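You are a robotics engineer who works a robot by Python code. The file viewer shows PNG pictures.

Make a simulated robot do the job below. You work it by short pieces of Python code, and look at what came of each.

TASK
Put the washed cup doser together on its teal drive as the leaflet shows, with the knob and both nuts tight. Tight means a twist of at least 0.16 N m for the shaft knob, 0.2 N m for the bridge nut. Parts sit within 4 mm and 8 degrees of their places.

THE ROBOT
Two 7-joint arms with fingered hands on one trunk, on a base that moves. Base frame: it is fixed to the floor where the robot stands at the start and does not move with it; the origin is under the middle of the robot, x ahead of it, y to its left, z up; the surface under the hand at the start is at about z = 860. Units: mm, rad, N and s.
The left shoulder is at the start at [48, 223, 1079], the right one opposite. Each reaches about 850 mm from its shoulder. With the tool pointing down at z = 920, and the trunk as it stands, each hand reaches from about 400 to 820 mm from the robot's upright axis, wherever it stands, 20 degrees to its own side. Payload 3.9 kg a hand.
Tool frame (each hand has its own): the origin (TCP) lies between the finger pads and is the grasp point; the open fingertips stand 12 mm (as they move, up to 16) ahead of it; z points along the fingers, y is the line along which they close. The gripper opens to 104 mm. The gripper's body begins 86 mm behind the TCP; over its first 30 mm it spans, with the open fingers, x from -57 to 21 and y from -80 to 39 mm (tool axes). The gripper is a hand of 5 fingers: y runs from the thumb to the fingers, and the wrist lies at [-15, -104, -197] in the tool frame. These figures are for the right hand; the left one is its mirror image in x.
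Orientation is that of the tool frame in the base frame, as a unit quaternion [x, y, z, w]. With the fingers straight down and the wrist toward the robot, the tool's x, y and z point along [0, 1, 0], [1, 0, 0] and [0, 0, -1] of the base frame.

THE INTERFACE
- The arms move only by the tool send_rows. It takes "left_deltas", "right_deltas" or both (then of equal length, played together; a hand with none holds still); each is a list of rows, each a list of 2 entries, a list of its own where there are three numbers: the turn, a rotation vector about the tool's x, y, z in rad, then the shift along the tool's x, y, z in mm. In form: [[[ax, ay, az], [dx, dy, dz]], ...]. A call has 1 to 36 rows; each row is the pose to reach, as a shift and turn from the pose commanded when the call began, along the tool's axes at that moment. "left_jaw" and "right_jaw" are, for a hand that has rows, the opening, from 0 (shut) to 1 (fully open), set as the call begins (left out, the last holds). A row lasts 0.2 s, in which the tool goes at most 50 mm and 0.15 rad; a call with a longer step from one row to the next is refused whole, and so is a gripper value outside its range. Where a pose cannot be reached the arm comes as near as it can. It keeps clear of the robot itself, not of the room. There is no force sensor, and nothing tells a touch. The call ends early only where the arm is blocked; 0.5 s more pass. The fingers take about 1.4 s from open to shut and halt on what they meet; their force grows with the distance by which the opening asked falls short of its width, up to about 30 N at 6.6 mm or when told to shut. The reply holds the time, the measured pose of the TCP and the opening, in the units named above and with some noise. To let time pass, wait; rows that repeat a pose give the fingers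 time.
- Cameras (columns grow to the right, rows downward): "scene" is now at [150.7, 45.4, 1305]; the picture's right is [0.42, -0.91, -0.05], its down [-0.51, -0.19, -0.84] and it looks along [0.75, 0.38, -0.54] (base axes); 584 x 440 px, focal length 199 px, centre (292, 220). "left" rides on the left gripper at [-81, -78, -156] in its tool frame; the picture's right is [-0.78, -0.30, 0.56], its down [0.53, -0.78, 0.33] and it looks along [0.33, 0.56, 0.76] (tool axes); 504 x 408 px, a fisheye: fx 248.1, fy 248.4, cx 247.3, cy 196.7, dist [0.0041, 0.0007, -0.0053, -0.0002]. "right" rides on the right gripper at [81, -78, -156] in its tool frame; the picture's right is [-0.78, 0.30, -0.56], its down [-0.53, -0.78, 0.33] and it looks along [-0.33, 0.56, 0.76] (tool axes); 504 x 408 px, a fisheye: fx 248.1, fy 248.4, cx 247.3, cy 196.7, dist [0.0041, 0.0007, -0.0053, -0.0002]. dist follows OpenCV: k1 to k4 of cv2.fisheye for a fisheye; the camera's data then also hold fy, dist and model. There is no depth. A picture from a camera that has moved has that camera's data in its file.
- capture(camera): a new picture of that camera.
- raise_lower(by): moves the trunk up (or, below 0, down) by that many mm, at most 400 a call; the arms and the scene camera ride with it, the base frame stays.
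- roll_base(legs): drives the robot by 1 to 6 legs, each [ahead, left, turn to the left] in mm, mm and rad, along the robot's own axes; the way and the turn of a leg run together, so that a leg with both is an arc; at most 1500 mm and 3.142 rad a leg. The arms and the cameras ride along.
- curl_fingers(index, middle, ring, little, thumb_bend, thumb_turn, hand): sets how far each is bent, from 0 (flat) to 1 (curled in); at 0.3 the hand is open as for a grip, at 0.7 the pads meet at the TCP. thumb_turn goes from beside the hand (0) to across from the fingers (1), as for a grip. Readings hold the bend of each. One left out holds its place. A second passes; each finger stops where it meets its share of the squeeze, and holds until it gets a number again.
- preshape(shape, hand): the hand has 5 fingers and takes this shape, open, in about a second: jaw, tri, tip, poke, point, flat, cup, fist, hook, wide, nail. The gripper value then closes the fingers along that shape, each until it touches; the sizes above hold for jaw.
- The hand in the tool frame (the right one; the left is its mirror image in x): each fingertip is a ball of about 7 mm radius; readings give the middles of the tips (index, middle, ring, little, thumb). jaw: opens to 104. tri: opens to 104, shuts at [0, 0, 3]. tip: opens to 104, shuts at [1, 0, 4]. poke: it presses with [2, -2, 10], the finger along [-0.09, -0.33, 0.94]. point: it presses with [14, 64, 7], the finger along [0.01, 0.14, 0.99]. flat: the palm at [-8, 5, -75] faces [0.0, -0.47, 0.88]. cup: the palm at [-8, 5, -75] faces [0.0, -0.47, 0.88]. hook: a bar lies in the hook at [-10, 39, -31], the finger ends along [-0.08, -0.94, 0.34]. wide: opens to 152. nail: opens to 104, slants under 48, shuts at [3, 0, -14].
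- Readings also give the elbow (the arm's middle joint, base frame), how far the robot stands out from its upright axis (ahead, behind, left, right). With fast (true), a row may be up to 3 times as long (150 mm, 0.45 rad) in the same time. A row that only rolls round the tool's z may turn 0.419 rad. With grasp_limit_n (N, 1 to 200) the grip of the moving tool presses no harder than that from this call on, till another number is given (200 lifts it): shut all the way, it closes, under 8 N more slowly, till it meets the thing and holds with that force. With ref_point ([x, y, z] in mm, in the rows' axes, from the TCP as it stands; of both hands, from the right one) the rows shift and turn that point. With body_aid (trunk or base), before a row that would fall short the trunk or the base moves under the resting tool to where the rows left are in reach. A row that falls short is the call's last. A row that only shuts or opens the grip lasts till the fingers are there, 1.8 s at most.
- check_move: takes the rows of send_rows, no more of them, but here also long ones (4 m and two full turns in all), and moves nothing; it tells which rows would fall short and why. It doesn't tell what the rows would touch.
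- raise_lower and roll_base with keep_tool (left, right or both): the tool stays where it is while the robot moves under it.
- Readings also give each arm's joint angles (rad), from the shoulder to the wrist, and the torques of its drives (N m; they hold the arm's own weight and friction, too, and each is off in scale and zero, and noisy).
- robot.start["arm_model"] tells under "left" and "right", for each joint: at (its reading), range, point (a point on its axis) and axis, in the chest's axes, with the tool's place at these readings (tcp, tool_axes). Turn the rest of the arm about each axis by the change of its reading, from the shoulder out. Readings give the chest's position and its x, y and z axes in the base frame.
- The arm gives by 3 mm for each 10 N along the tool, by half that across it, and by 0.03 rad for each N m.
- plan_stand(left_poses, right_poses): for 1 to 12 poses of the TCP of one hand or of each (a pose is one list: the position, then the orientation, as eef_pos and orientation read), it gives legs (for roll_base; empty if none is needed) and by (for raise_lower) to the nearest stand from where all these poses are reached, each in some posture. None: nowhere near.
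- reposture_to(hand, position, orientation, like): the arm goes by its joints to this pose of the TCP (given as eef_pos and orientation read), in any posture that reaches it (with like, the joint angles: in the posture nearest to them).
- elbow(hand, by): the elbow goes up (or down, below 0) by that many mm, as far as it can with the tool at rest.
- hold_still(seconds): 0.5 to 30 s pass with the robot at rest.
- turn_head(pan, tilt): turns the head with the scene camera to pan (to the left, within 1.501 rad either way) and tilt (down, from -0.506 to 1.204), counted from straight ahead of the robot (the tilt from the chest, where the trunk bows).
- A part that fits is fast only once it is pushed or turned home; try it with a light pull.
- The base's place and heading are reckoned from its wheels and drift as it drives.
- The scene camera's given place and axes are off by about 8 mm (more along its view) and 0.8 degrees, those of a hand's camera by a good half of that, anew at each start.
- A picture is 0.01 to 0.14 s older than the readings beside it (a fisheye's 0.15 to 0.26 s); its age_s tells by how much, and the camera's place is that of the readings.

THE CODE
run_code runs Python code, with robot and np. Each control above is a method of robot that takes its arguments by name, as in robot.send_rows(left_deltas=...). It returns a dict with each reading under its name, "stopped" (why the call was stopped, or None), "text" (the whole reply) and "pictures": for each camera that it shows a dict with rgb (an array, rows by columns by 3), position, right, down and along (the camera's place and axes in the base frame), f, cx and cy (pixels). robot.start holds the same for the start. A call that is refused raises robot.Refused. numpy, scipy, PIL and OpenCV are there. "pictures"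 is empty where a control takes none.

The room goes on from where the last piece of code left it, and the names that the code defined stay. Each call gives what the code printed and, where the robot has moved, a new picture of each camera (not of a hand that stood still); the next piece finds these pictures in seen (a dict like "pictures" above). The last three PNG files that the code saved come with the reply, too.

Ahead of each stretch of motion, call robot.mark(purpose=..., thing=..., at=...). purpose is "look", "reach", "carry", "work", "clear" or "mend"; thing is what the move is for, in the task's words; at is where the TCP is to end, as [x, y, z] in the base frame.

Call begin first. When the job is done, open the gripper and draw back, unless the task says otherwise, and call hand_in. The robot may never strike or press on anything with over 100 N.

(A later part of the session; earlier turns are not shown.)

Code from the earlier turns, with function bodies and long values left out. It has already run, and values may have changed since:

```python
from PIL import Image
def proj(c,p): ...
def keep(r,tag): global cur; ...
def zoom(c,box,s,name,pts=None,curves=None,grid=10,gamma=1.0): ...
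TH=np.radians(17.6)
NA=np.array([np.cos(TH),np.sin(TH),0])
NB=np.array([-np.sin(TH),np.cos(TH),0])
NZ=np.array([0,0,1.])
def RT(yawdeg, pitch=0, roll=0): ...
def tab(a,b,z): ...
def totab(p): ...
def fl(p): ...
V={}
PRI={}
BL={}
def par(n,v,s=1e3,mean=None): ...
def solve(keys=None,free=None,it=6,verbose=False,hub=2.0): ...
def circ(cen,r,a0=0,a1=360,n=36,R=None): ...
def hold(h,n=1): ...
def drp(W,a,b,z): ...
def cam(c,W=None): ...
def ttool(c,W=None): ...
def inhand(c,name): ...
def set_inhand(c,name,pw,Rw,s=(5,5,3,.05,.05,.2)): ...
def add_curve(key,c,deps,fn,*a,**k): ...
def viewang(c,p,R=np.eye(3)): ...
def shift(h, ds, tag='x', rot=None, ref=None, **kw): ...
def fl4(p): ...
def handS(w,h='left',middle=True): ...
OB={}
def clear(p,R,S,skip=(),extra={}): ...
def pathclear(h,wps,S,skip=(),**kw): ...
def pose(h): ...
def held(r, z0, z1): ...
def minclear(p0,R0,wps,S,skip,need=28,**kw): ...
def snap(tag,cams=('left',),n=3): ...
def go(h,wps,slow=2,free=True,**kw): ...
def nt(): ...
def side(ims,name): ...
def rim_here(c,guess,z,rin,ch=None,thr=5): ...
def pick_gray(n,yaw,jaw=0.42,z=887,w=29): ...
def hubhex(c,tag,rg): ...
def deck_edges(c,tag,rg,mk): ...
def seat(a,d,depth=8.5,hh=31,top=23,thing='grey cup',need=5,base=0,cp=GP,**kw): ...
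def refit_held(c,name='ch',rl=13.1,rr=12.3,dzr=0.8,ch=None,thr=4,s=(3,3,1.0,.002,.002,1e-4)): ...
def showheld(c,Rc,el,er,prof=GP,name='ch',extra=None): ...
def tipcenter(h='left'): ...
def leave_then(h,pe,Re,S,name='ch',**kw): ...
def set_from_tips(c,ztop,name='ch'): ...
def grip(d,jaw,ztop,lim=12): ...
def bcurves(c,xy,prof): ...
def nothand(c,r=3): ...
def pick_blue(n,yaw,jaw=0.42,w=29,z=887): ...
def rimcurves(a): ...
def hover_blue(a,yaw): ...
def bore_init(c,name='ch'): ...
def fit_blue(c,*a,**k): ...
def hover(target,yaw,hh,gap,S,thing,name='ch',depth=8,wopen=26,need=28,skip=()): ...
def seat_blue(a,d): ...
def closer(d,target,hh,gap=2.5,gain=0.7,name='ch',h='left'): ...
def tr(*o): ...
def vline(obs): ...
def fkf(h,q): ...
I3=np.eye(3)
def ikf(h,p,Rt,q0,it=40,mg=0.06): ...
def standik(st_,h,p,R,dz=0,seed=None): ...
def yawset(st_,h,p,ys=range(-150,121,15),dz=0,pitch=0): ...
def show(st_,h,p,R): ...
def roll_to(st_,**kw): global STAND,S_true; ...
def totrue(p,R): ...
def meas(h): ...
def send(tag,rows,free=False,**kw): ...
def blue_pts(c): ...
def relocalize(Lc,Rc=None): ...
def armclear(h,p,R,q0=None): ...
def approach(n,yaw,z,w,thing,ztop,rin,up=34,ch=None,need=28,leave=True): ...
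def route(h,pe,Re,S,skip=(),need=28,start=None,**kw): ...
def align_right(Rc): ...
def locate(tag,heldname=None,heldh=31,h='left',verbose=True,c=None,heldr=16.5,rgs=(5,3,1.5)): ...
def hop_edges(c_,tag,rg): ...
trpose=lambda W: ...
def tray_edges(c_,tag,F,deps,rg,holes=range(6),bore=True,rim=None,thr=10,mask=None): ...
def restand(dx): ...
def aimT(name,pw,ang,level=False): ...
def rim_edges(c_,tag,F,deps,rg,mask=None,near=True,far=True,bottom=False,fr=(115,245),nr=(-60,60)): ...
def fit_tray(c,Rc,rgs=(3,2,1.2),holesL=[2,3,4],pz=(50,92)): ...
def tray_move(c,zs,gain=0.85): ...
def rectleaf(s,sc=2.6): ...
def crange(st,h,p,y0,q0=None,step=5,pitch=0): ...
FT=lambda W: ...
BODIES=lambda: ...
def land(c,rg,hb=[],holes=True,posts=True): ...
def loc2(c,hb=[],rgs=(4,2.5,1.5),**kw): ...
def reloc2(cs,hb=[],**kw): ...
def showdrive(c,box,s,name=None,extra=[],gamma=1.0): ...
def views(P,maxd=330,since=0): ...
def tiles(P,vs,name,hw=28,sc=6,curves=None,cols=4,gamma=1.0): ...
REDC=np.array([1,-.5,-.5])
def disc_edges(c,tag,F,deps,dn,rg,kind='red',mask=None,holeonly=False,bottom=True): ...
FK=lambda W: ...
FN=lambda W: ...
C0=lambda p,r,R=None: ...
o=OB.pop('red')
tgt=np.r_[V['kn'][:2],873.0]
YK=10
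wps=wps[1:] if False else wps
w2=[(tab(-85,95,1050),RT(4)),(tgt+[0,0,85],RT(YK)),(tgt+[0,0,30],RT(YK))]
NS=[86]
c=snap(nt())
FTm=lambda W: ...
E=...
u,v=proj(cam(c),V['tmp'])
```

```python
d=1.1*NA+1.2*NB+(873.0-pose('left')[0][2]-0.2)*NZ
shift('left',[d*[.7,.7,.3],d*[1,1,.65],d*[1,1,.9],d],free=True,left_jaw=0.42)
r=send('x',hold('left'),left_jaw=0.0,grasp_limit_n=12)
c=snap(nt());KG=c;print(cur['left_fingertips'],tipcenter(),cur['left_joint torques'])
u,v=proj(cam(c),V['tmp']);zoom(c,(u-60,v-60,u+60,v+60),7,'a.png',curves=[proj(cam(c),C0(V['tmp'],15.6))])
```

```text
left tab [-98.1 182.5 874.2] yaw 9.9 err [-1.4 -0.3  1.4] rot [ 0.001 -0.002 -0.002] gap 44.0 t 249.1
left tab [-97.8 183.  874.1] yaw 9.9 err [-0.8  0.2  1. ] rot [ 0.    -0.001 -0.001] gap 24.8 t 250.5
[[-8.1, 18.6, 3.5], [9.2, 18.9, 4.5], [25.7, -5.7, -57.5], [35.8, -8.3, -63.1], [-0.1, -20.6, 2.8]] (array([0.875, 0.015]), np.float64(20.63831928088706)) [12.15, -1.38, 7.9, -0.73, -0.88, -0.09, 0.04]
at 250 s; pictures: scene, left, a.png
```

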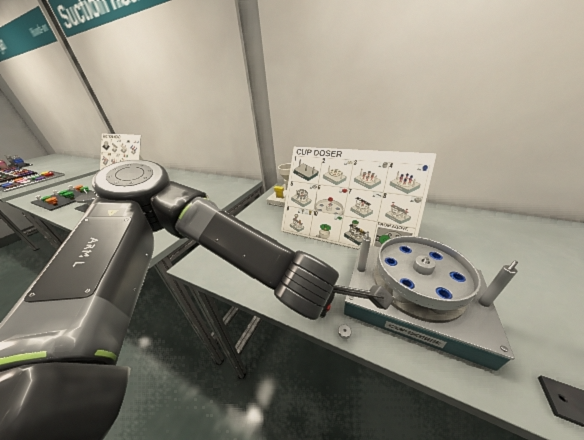

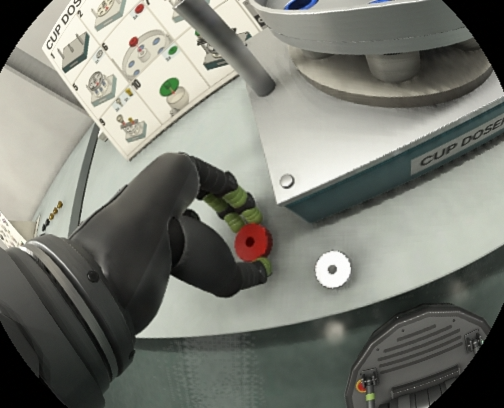

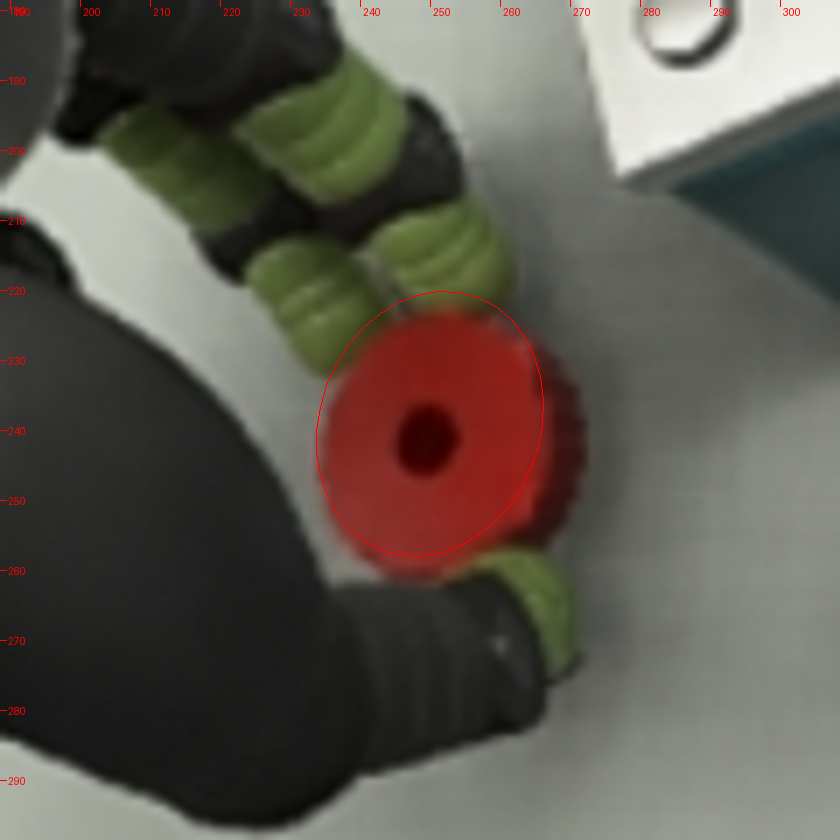

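```python
p,R=ttool(KG);set_inhand(KG,'kh',V['tmp'],I3,s=(4,4,.7,.01,.01,1e-4))
def fit_held(c,name,dn,kind='red',rgs=(3,2,1.2),free=None,**kw):
    for rg in rgs:
        E=disc_edges(c,'H'+c['tag']+c['cam'],inhand(c,name),[name],dn,rg,kind,**kw);ks=[k for k in BL if k[0]=='H'+c['tag']+c['cam']];sd=solve(keys=ks,free=[name],it=3)
    f=np.concatenate([BL[k][1](V) for k in ks]);print(name,V[name].round(3),'sd',sd[name].round(3),'n',len(f),'rms %.2f'%np.sqrt(np.mean(f**2)));return E
fit_held(KG,'kh','knd')
YS=45;ph,Rh=aimT('kh',drp(V,0,0,81+12+15),TH+np.radians(0));Rh=RT(YS);ph=drp(V,0,0,81+12+15)-Rh@V['kh'][:3]
S_=np.vstack([handS(20.6),held(16,1,13)])
p0,R0=pose('left')
w2=[(p0+[0,0,70],R0),(tab(-85,120,1030),RT(20)),(tab(-20,25,1050),RT(40)),(ph+[0,0,12],Rh),(ph,Rh)]
pathclear('left',w2,S_,skip=['stud']);print(minclear(p0,R0,w2,S_,['stud','hub','shaft']))
```

```text
kh [ 0.405 -1.567  1.267  0.001 -0.002 -2.051] sd [0.336 0.323 0.601 0.009 0.009 0.   ] n 68 rms 0.46
clear 29 27 26 42 39 32 32 35 22 11hub
(np.float64(30.360169743450243), 'rim8', 10)
at 250 s; pictures: none, as the robot has not moved
```

```python
robot.mark(purpose='carry',thing='shaft knob',at=fl(ph-[0,0,18]))
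go('left',w2,slow=2)
Lc,Rc=snap(nt(),('left','right'))
print(cur['left_fingertips'],tipcenter(),cur['left_joint torques'],cur['left_joint angles'],cur["left joints allow a turn about the tool's z of"])
hbK=lambda c:[(inhand(Lc,'kh')(V)[0],17,13)]
loc2(Lc,hb=hbK(Lc));loc2(Rc,hb=hbK(Rc))
def kcurves(c,name='kh',dn='knd',th=12):
    p,R=inhand(c,name)(V);return [C0(p,V[dn][0],R),C0(p,V[dn][1],R),C0(p-R[:,2]*th,V[dn][0],R)]
stud=[C0(drp(V,0,0,81),3.5),C0(drp(V,0,0,71.7),17)]
tiles(drp(V,0,0,95),[Lc,Rc],'a.png',hw=40,sc=7,cols=2);tiles(drp(V,0,0,95),[Lc,Rc],'b.png',hw=40,sc=7,cols=2,curves=kcurves(Lc)+stud)
```

```text
left tab [   2.1    0.2 1022.6] yaw 44.9 err [ 0.7 -0.8 -0. ] rot [ 0.004  0.001 -0.001] gap 24.8 t 253.5
[[-9.4, 17.9, 3.1], [9.2, 18.9, 4.5], [25.5, -4.6, -66.1], [37.2, -6.3, -70.6], [0.1, -19.8, 3.8]] (array([0.866, 0.44 ]), np.float64(20.25434691832008)) [14.95, 2.56, 6.73, -2.59, -0.79, -0.06, 0.04] [2.187, -0.141, -1.74, 1.218, 1.525, -1.831, 2.011] [3.316, -0.349]
code27:10: RuntimeWarning: invalid value encountered in sqrt
  o=w*np.sqrt(1-(r/D)**2)-v*(r/D)
code67:7: RuntimeWarning: invalid value encountered in cast
  return lambda uv:m[np.clip(uv[:,1].round().astype(int),0,m.shape[0]-1),np.clip(uv[:,0].round().astype(int),0,m.shape[1]-1)]
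code46:9: RuntimeWarning: invalid value encountered in cast
  return lambda uv:nh(uv)&m[np.clip(uv[:,1].round().astype(int),0,m.shape[0]-1),np.clip(uv[:,0].round().astype(int),0,m.shape[1]-1)]
p89 left e [-0.    -0.    -0.001 -0.66  -1.991  1.101] sd [0.15 0.15 0.23] n 157 rms 0.48 true-cmd [-0.  -1.4 -0.4]
p89 right e [ 0.003  0.     0.002 -0.577 -1.673  0.226] sd [0.34 0.35 0.47] n 144 rms 1.10 true-cmd [ 0.5 -0.6 -0.1]
at 253 s; pictures: scene, left, a.png, b.png
```

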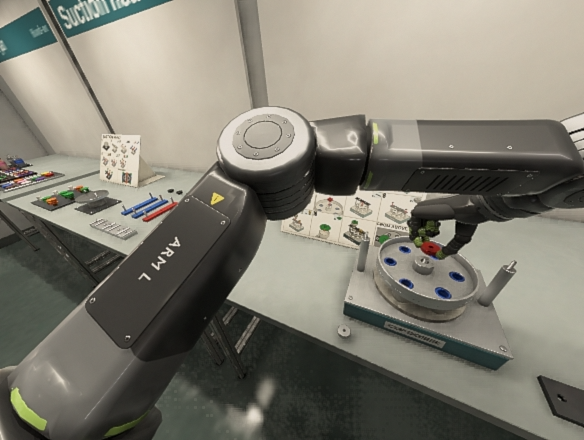

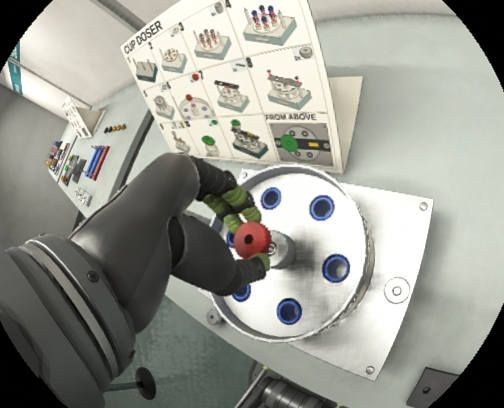

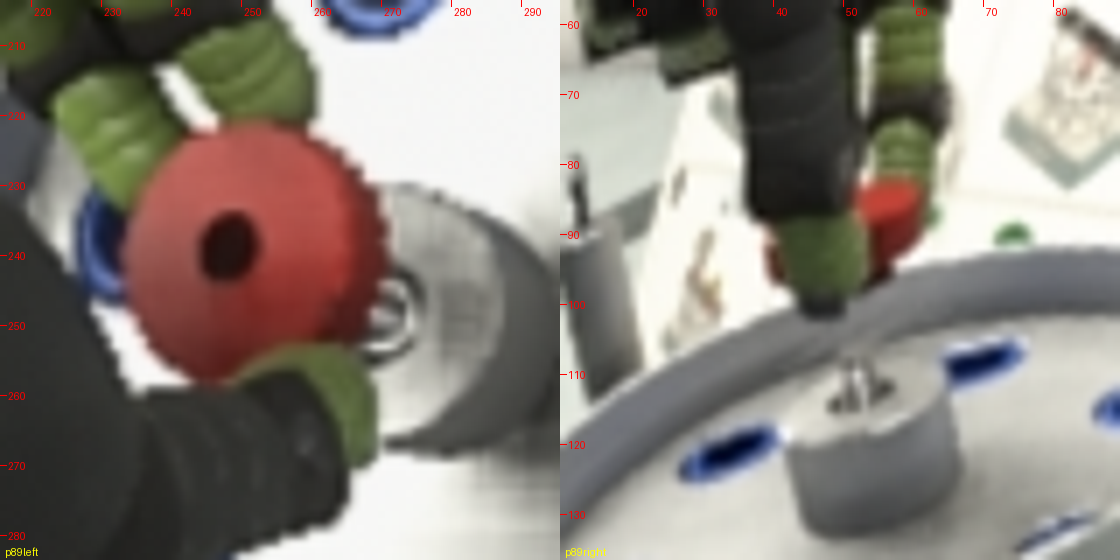

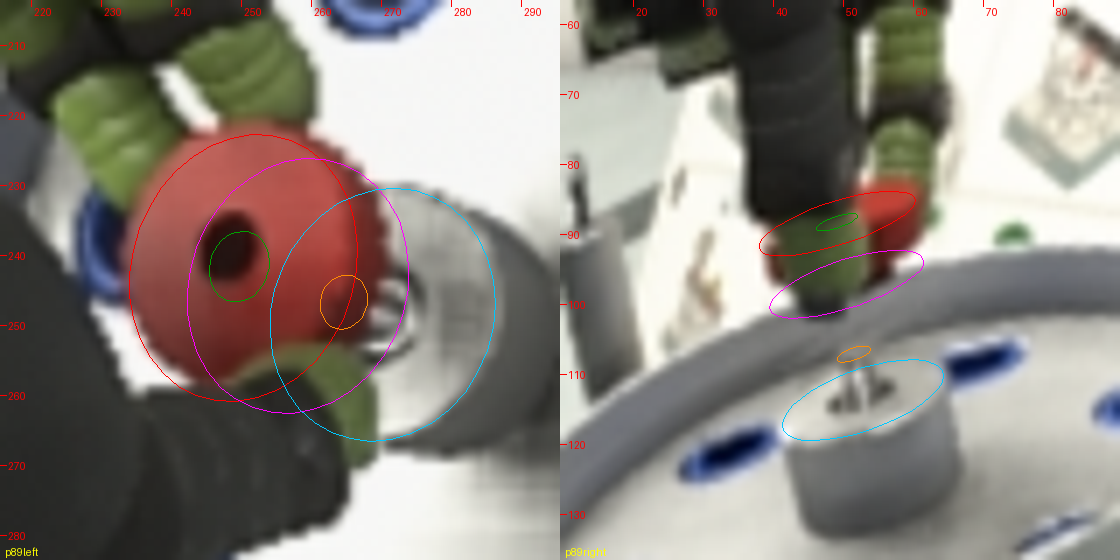

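```python
V['kh'][:]=V['kh'];PRI['kh']=(V['kh'].copy(),np.array([3,3,2,.06,.06,1e-4]))
Fk=inhand(Lc,'kh')
def fit2(Lc,Rc,name,dn,rgs=(3,2,1.2)):
    F=inhand(Lc,name)
    for rg in rgs:
        E=disc_edges(Lc,'HH',F,[name],dn,rg,'red')
        p,R=F(V);a=viewang(Rc,p,R)
        E2=add_curve(('HH','r'),Rc,[name,dn],lambda W:circ(F(W)[0],W[dn][0],a+80,a+280,40,F(W)[1]),-1,rg,ch=REDC,thr=15,neff=8,mask=nothand(Rc,1))
        ks=[k for k in BL if k[0]=='HH'];sd=solve(keys=ks,free=[name],it=3,verbose=True)
    print(V[name].round(3),sd[name].round(3),len(E2));return E,E2
E,E2=fit2(Lc,Rc,'kh','knd')
p,R=Fk(V);print('top',totab(p)-totab(drp(V,0,0,0)),'axis',np.array([NA,NB,NZ])@R[:,2])
cvs=[C0(p,15.6,R),C0(p,4.1,R),C0(p-R[:,2]*8,15.6,R),C0(p-R[:,2]*12,9,R)]+stud
u,v=proj(cam(Lc),p);i1=zoom(Lc,(u-25,v-25,u+35,v+25),9,None,curves=[proj(cam(Lc),x) for x in cvs],gamma=.7)
u,v=proj(cam(Rc),p);i2=zoom(Rc,(u-20,v-12,u+20,v+33),12,None,curves=[proj(cam(Rc),x) for x in cvs],gamma=.7);i3=zoom(Rc,(u-20,v-12,u+20,v+33),12,None,gamma=.6)
i1.save('a.png');side([i2,i3],'b.png')
```

```text
rms 0.6089970310239575 78
rms 0.451505051382532 85
rms 0.46565303570981403 78
[ 0.124  0.475  0.111  0.005 -0.02  -2.051] [0.224 0.21  0.358 0.022 0.016 0.   ] 19
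top [  1.789  -0.375 108.788] axis [-0.01   0.015  1.   ]
at 253 s; pictures: a.png, b.png
```

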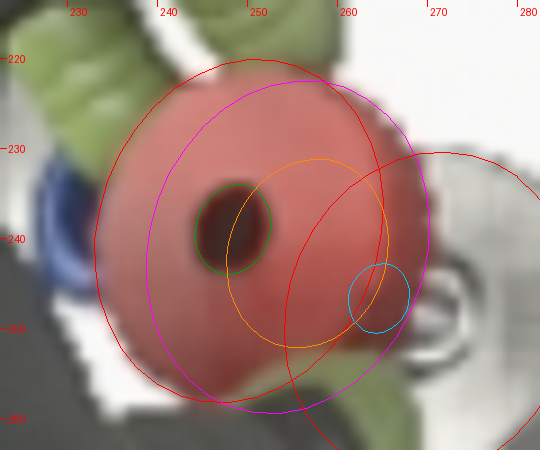

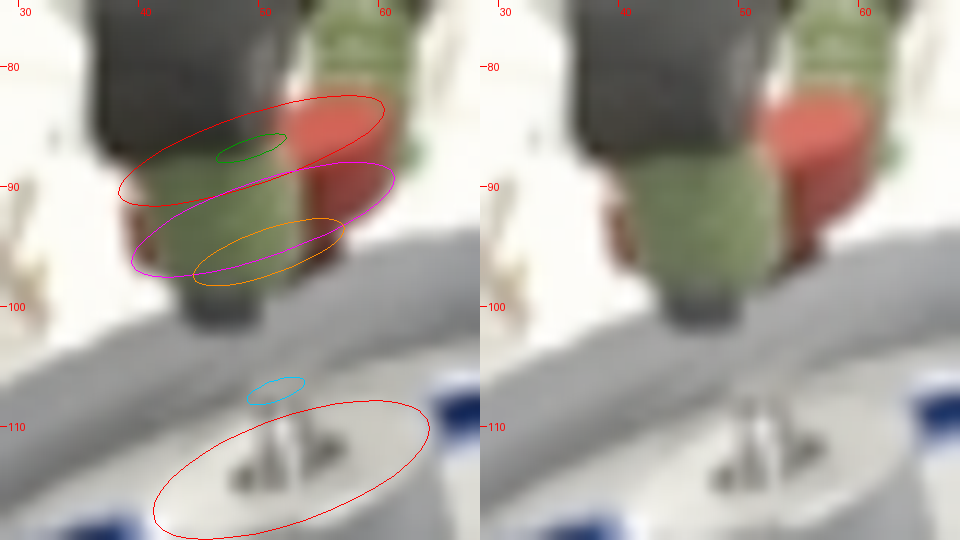

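```python
def knobstate(name='kh',dn='knd',axis=None,th=13.5,refit=True,fit=None):
    global Lc,Rc
    Lc,Rc=snap(nt(),('left','right'));hb=[(inhand(Lc,name)(V)[0],V[dn][0]+1.5,th)]
    with np.errstate(all='ignore'):
        loc2(Lc,hb=hb);loc2(Rc,hb=hb)
    if refit:
        PRI[name]=(V[name].copy(),np.array([2,2,1.,.04,.04,1e-4]));(fit or fit2)(Lc,Rc,name,dn,rgs=(2.5,1.2))
    p,R=inhand(Lc,name)(V);ax=drp(V,0,0,0) if axis is None else axis;T=np.array([NA,NB,NZ])
    print('top',(T@(p-ax)).round(2),'bottom',(T@(p-R[:,2]*th-ax)).round(2),'tilt',(T@R[:,2])[:2].round(3));return p,R
def showk(p,R,name='a.png',r=15.6,extra=None,gamma=.7):
    cvs=[C0(p,r,R),C0(p-R[:,2]*8,r,R)]+(stud if extra is None else extra)
    u,v=proj(cam(Lc),p);b1=(u-28,v-28,u+36,v+28);u,v=proj(cam(Rc),p);b2=(u-22,v-16,u+22,v+34)
    a=[zoom(Lc,b1,8,None,curves=[proj(cam(Lc),x) for x in cvs],gamma=gamma),zoom(Rc,b2,9,None,curves=[proj(cam(Rc),x) for x in cvs],gamma=gamma)]
    b=[zoom(Lc,b1,8,None,gamma=gamma),zoom(Rc,b2,9,None,gamma=gamma)]
    o=Image.new('RGB',(a[0].width+a[1].width,2*max(a[0].height,a[1].height)))
    for j,row in enumerate((a,b)):o.paste(row[0],(0,j*o.height//2));o.paste(row[1],(row[0].width,j*o.height//2))
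    o.save(name)
d=-1.6*NA+0.3*NB-10.5*NZ
shift('left',[d*[.8,.8,.5],d*[1,1,.9],d],free=True)
p,R=knobstate();showk(p,R)
```

```text
left tab [   2.4    1.  1012.9] yaw 44.9 err [ 2.5 -0.1  0.8] rot [ 0.002  0.001 -0.001] gap 24.5 t 254.5
p90 left e [-0.    -0.    -0.002 -1.714 -0.059  0.953] sd [0.13 0.14 0.22] n 155 rms 0.54 true-cmd [ 0.6 -0.5  0.3]
p90 right e [ 0.004 -0.001  0.003  0.443 -1.208  0.168] sd [0.35 0.36 0.47] n 150 rms 1.03 true-cmd [ 0.3 -0.5  0.1]
rms 0.45278403151185614 75
rms 0.44005708807474614 75
[ 0.184  0.564  0.218  0.01  -0.02  -2.051] [0.204 0.199 0.324 0.019 0.015 0.   ] 17
top [ 1.45  0.95 99.  ] bottom [ 1.53  0.69 85.51] tilt [-0.006  0.02 ]
at 255 s; pictures: scene, left, a.png
```

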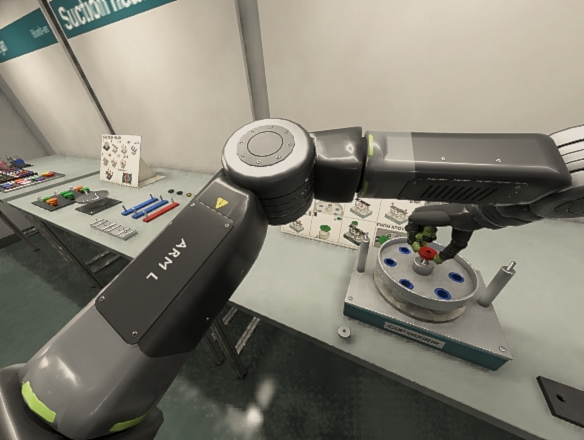

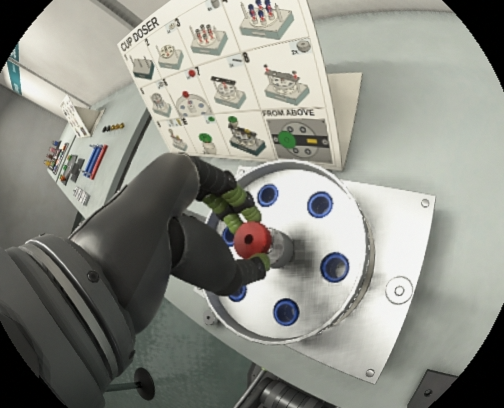

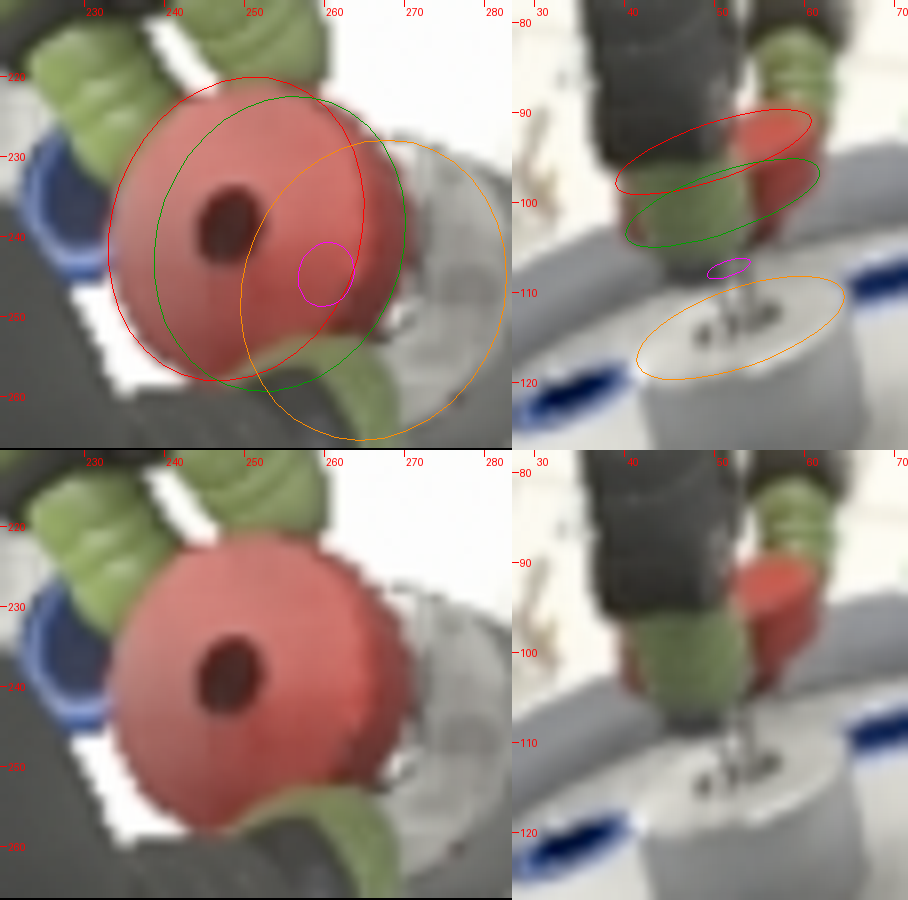

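```python
d=-1.3*NA-0.8*NB-3.3*NZ
shift('left',[d*[1,1,.5],d],free=True)
p,R=knobstate();showk(p,R);print(cur['left_joint torques'])
```

```text
left tab [  -0.2    1.3 1010.3] yaw 44.9 err [0.5 1.  1.3] rot [ 0.002  0.001 -0.001] gap 23.6 t 255.3
p91 left e [-0.002 -0.    -0.    -0.948  0.11   0.396] sd [0.13 0.14 0.22] n 149 rms 0.56 true-cmd [-0.1  0.   0.4]
p91 right e [ 0.003 -0.     0.003  0.323 -1.059 -0.152] sd [0.34 0.35 0.47] n 146 rms 1.10 true-cmd [ 0.3 -0.4 -0. ]
rms 0.47247498000487154 74
rms 0.4337389904771446 75
[ 0.382 -0.14   0.102 -0.008 -0.032 -2.051] [0.201 0.192 0.319 0.019 0.015 0.   ] 17
top [-1.04  0.54 96.26] bottom [-0.67  0.34 82.77] tilt [-0.028  0.015]
[15.0, 1.42, 7.19, -3.09, -0.76, -0.16, -0.01]
at 255 s; pictures: scene, a.png
```

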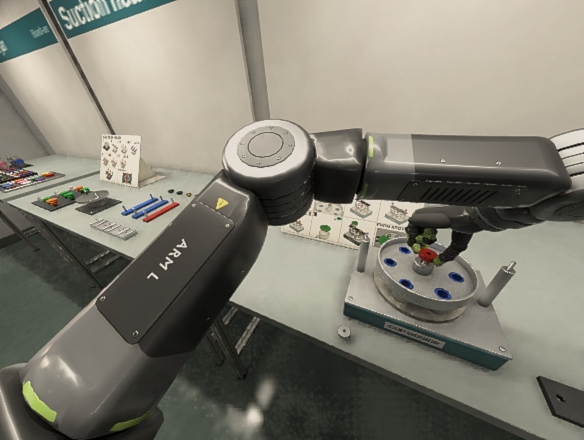

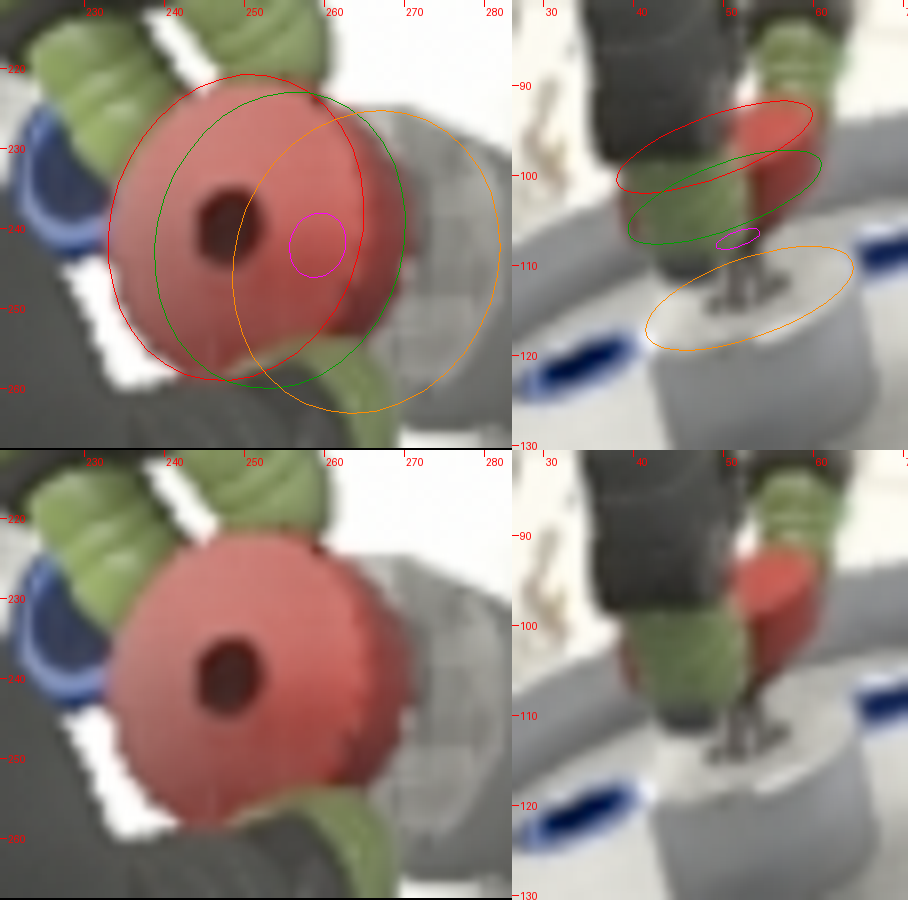

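```python
d=0.6*NA-0.4*NB-5.5*NZ
shift('left',[d*[1,1,.35],d*[1,1,.7],d])
p,R=knobstate();showk(p,R);print(cur['left_joint torques'],cur['left_fingertips'])
```

```text
left tab [   0.8    0.8 1004.4] yaw 45.0 err [0.8 0.7 0.6] rot [ 0.    -0.002  0.   ] gap 23.6 t 256.1
p92 left e [-0.001  0.    -0.002 -1.45  -0.854  1.094] sd [0.12 0.13 0.22] n 142 rms 0.55 true-cmd [0.  0.2 0.9]
p92 right e [ 0.003  0.     0.003  0.998 -1.396 -0.283] sd [0.35 0.36 0.47] n 149 rms 1.05 true-cmd [ 0.5 -0.8 -0. ]
rms 0.4851836984225383 78
rms 0.494391667738852 76
[ 0.23  -0.076 -0.181 -0.005 -0.027 -2.051] [0.204 0.198 0.337 0.019 0.015 0.   ] 14
top [-0.19  0.28 91.54] bottom [ 0.14  0.08 78.04] tilt [-0.024  0.014]
[13.39, 1.08, 6.21, -2.2, -0.21, -0.09, -0.08] [[-9.4, 17.9, 3.1], [9.1, 17.1, 3.2], [25.5, -4.6, -66.1], [37.2, -6.3, -70.6], [0.4, -20.0, 2.3]]
at 256 s; pictures: scene, left, a.png
```

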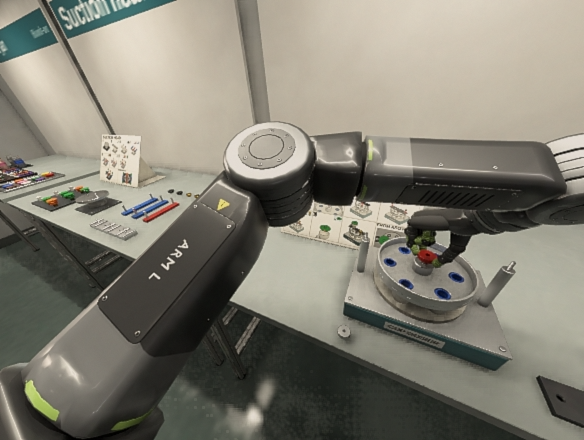

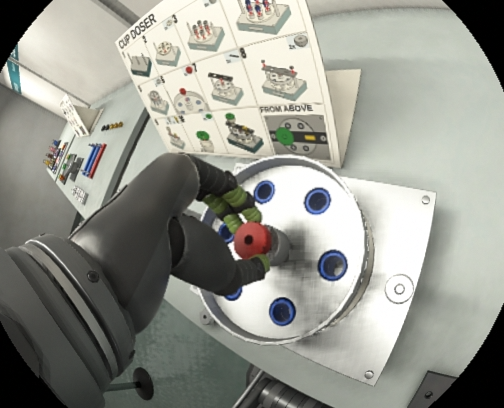

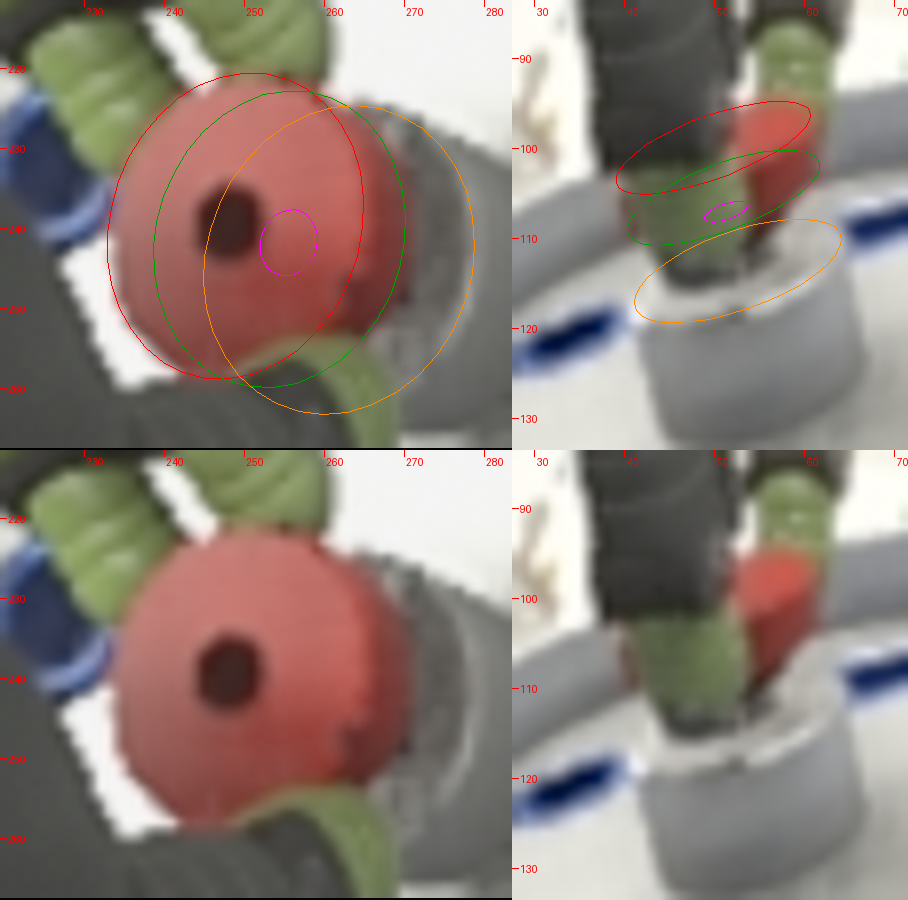

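```python
LOG=[]
def logit(n,h='left'):
    p,R=meas(h);LOG.append(dict(n=n,q=np.array(cur[h+'_joint angles']),tau=np.array(cur[h+'_joint torques']),p=p,R=R,cmd=pose(h),gap=cur[h+'_finger_gap'],tips=np.array(cur[h+'_fingertips'])))
    print(n,'tau',cur[h+'_joint torques'],'q',np.round(cur[h+'_joint angles'],2).tolist(),'allow',cur[h+" joints allow a turn about the tool's z of"])
def rollrows(deg,step=0.14,dz0=0,dz1=0,dxy=(0,0),h='left'):
    a=np.radians(deg);n=1
    def wts(n):
        w=np.ones(n)
        if n>=4:w[0]=.6;w[-1]=.5
        return w
    while wts(n).sum()*step<abs(a):n+=1
    t=np.cumsum(wts(n))/wts(n).sum();R=pose(h)[1];ax=R.T@(-NZ);dl=R.T@(dxy[0]*NA+dxy[1]*NB)
    if not(dz0 or dz1 or any(dxy)):ax=np.array([0,0,1.])
    return {h+'_deltas':[[fl4(ax*a*x),fl4(ax*(dz0*min(1,(i+1)/2)+dz1*x)+dl*x)] for i,x in enumerate(t)]}
logit('start')
rows=rollrows(165,dz0=1.5,dz1=1.0)
print(len(rows['left_deltas']),robot.check_move(**rows)['text'])
print(np.array([NA,NB,NZ])@pose('left')[1][:,2])
```

```text
start tau [13.39, 1.08, 6.21, -2.2, -0.21, -0.09, -0.08] q [2.13, -0.13, -1.72, 1.25, 1.48, -1.84, 2.05] allow [3.316, -0.524]
22 every row is in reach
left fingertips at the last pose, as now bent (base frame): [[516.0, 219.0, 997.0], [534.0, 215.0, 998.0], [555.0, 233.0, 1067.0], [566.0, 233.0, 1072.0], [533.0, 254.0, 998.0]]
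[-0.     0.002 -1.   ]
at 256 s; pictures: scene
```

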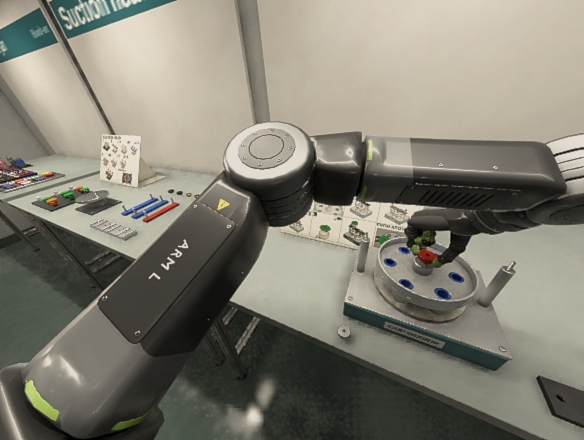

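```python
robot.mark(purpose='work',thing='shaft knob',at=fl(pose('left')[0]-[0,0,2.5]))
r=send('x',rows);logit('s1')
p,R=knobstate();showk(p,R);print(cur['left_fingertips'])
```

```text
left tab [  -0.7    1.  1003.5] yaw -120.0 err [-0.7  0.9  2.2] rot [-0.011 -0.001  0.   ] gap 23.8 t 260.9
s1 tau [15.16, -1.73, 5.78, 0.88, 0.36, 0.42, -0.07] q [1.79, 0.05, -1.26, 0.91, 2.06, -1.62, -1.14] allow [0.524, -3.316]
p93 left e [-0.     0.002  0.011  1.458 -1.06  -0.375] sd [0.12 0.09 0.19] n 175 rms 0.58 true-cmd [-0.4 -1.3  1.3]
p93 right e [ 0.003  0.001  0.003  0.382 -1.511  0.045] sd [0.34 0.34 0.47] n 137 rms 1.06 true-cmd [ 0.1 -0.8 -0.2]
rms 0.546285409576277 59
rms 0.5105613732538236 59
[ 0.437 -0.315  0.251  0.033 -0.034 -2.051] [0.439 0.42  0.814 0.019 0.019 0.   ] 0
top [ 0.15 -1.26 89.05] bottom [-0.08 -0.83 75.56] tilt [ 0.017 -0.032]
[[-8.0, 17.6, 3.8], [8.4, 17.9, 4.1], [25.5, -4.6, -66.1], [37.2, -6.3, -70.6], [-0.7, -21.4, 2.8]]
at 261 s; pictures: scene, left, a.png
```

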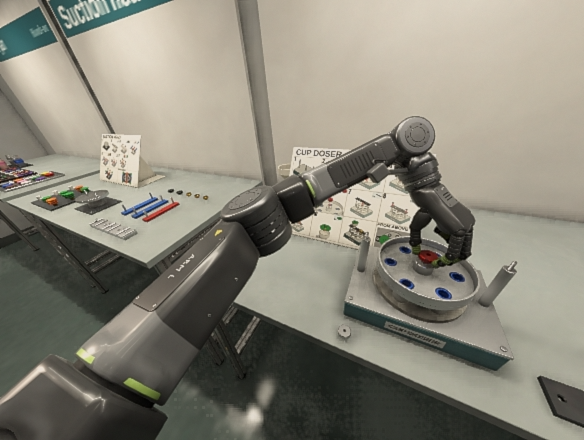

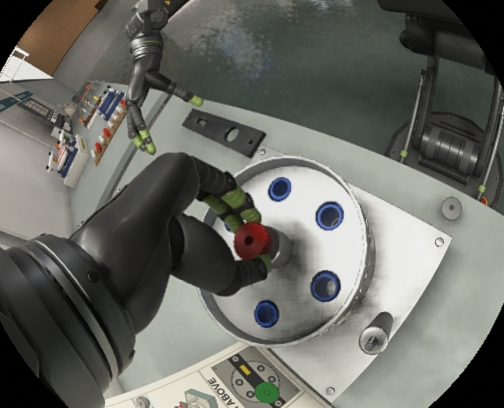

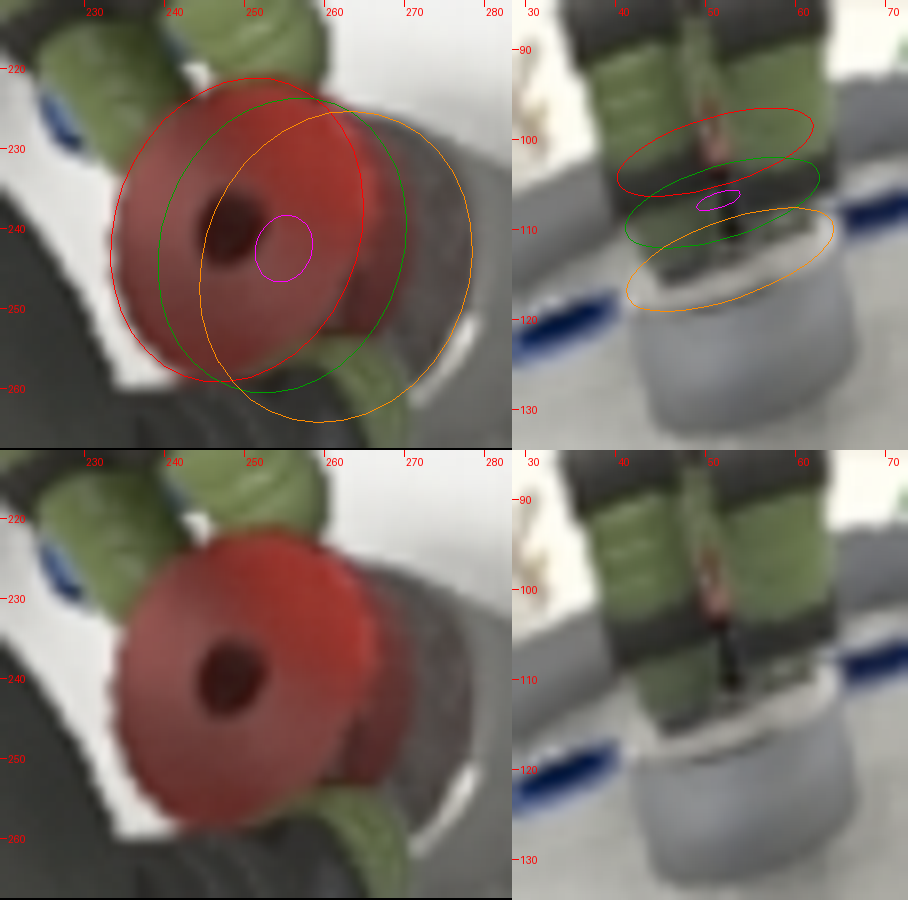

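```python
def back(deg,jaw=0.46,step=0.3,h='left'):
    rows=rollrows(-deg,step,h=h);rows[h+'_deltas']=[[[0,0,0],[0,0,0]]]+rows[h+'_deltas']
    return send('x',rows,free=True,**{h+'_jaw':jaw})
r=back(175);logit('b1')
def freeknob(name='kw',dn='knd',z0=None):
    global Lc,Rc
    Lc,Rc=snap(nt(),('left','right'));hb=[(V[name],V[dn][0]+1.5,14)]
    with np.errstate(all='ignore'):
        loc2(Lc,hb=hb);loc2(Rc,hb=hb)
    F=lambda W:(W[name],I3)
    for rg in(3,2,1.2):
        disc_edges(Lc,'HH',F,[name],dn,rg,'red');a=viewang(Rc,V[name])
        add_curve(('HH','r'),Rc,[name,dn],lambda W:circ(W[name],W[dn][0],a+80,a+280,40),-1,rg,ch=REDC,thr=15,neff=8,mask=nothand(Rc,1))
        solve(keys=[k for k in BL if k[0]=='HH'],free=[name],it=3)
    T=np.array([NA,NB,NZ]);print('knob',(T@(V[name]-drp(V,0,0,0))).round(2),'knob-tool',(T@(V[name]-ttool(Lc)[0])).round(2))
par('kw',drp(V,0,0,89.5),[.4,.4,3]);freeknob();showk(V['kw'],I3)
```

```text
left tab [  -0.5    0.6 1000. ] yaw 55.1 err [-0.5  0.5 -1.3] rot [-0.003 -0.002  0.003] gap 47.6 t 265.1
b1 tau [14.96, 2.0, 6.69, -2.22, -0.75, -0.16, -0.03] q [2.11, -0.18, -1.7, 1.15, 1.49, -1.94, 2.16] allow [3.491, -0.349]
p94 left e [ 0.001 -0.    -0.004 -0.777 -2.136  0.934] sd [0.11 0.09 0.18] n 175 rms 0.55 true-cmd [-0.9 -1.4 -0.7]
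p94 right e [ 0.003 -0.     0.003  0.486 -1.723  0.081] sd [0.34 0.35 0.47] n 147 rms 1.05 true-cmd [ 0.2 -1.2  0.1]
knob [-0.15  0.03 91.12] knob-tool [0.81 1.39 4.17]
at 265 s; pictures: scene, left, a.png
```

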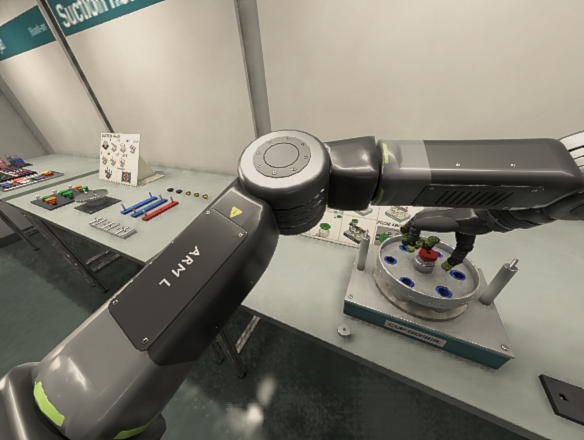

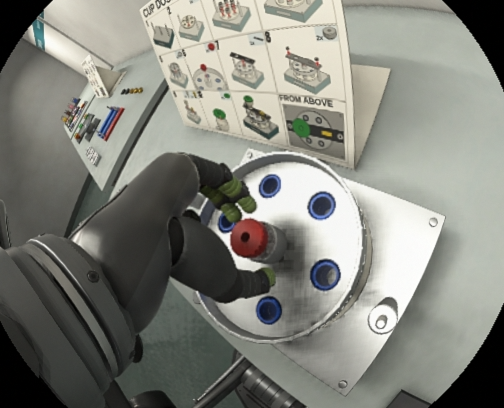

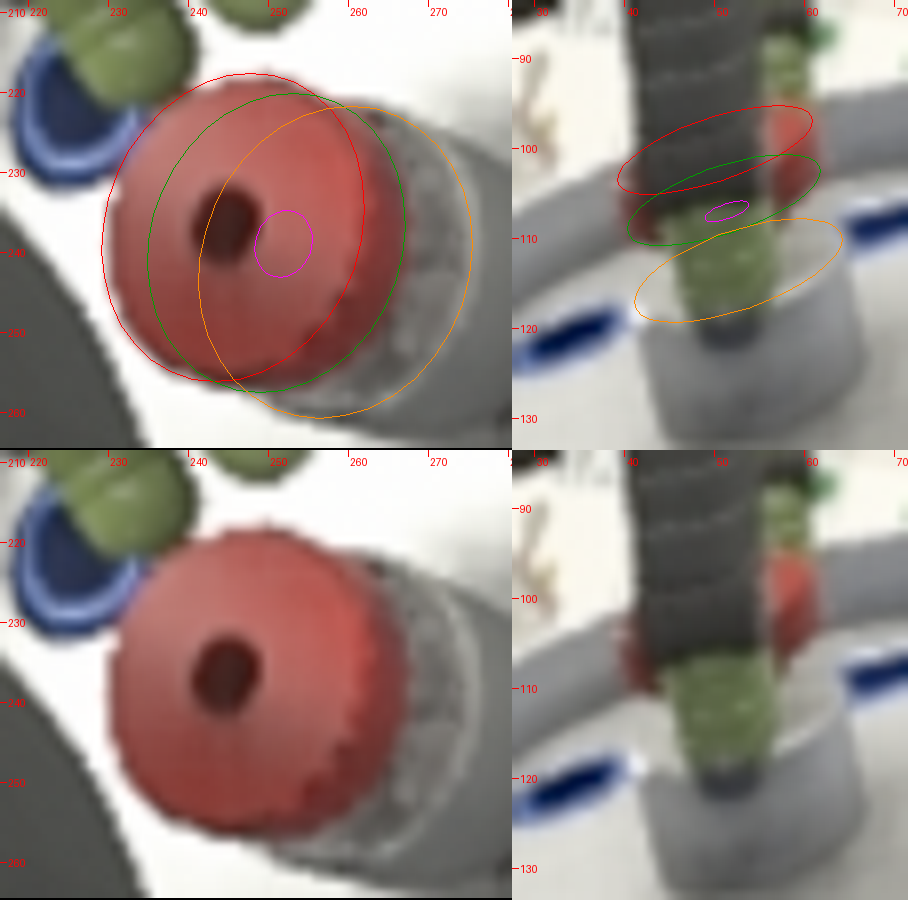

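```python
d=0.6*NA+1.0*NB+3.0*NZ
shift('left',[d],left_jaw=0.36)
r=send('x',hold('left'),left_jaw=0.0,grasp_limit_n=12);logit('g2')
r=send('x',rollrows(180,0.25));logit('s2')
Rc=snap(nt(),('right',));Lc=snap(nt());RS=[Rc];print(cur['left_fingertips'])
tiles(drp(V,0,0,85),[Lc,Rc],'a.png',hw=28,sc=9,cols=2,gamma=.7)
```

```text
left tab [   0.8    0.4 1003. ] yaw 55.0 err [ 0.3 -0.8 -0.9] rot [-0.002 -0.003  0.001] gap 39.3 t 265.7
left tab [   0.8    0.2 1002.9] yaw 55.0 err [ 0.4 -1.  -1. ] rot [-0.002 -0.003  0.   ] gap 24.6 t 266.9
g2 tau [15.17, 1.6, 6.76, -2.21, -0.7, -0.32, 0.04] q [2.12, -0.18, -1.7, 1.14, 1.49, -1.94, 2.15] allow [3.491, -0.349]
left tab [  -1.     3.5 1003. ] yaw -125.0 err [-1.5  2.3 -1. ] rot [-0.003  0.004  0.   ] gap 24.7 t 270.1
s2 tau [18.59, -1.09, 8.52, 0.79, 0.7, 1.34, -0.16] q [1.79, 0.01, -1.24, 0.83, 2.06, -1.7, -1.24] allow [0.349, -3.491]
[[-8.8, 19.0, 3.6], [8.3, 20.9, 3.6], [24.8, -3.7, -65.9], [37.0, -5.6, -68.9], [0.1, -20.3, 3.5]]
at 270 s; pictures: scene, left, a.png
```

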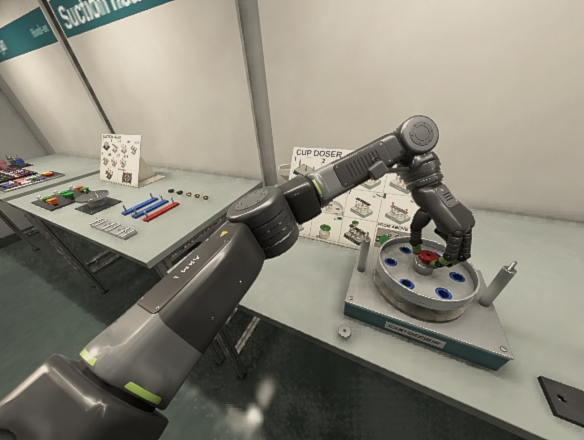

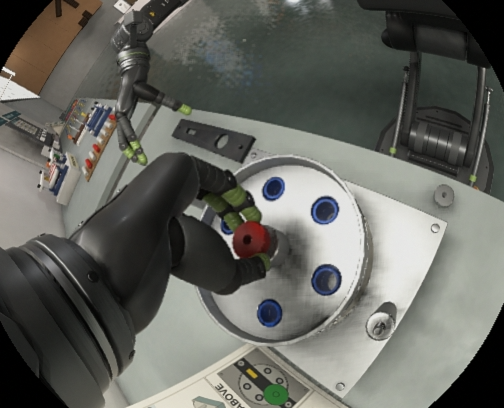

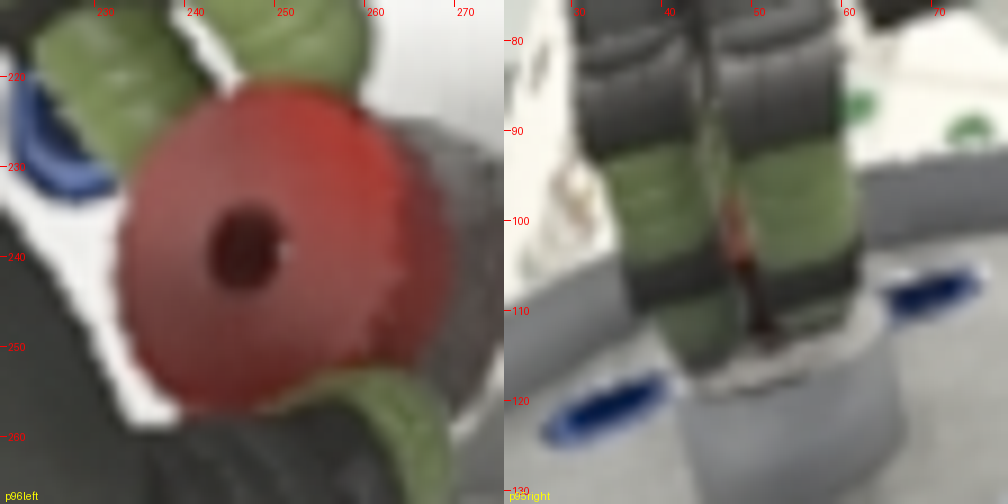

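```python
r=back(180,jaw=0.44);logit('b2')
par('kw',drp(V,0,0,90),[.4,.4,3]);freeknob();showk(V['kw'],I3)
```

```text
left tab [   2.     1.4 1004.2] yaw 55.1 err [1.5 0.2 0.2] rot [-0.005 -0.003  0.001] gap 45.8 t 274.3
b2 tau [14.87, 2.06, 6.44, -2.25, -0.76, -0.12, -0.01] q [2.14, -0.18, -1.73, 1.15, 1.53, -1.92, 2.16] allow [3.491, -0.349]
p97 left e [ 0.001 -0.001 -0.     0.235 -1.773  1.087] sd [0.11 0.1  0.18] n 181 rms 0.48 true-cmd [-0.6 -0.7  0.1]
p97 right e [ 0.004 -0.     0.003  1.107 -1.369 -0.486] sd [0.35 0.35 0.47] n 147 rms 1.00 true-cmd [ 0.7 -1.  -0.3]
knob [-0.04  0.04 90.34] knob-tool [-0.34 -0.38 -0.41]
at 274 s; pictures: scene, left, a.png
```

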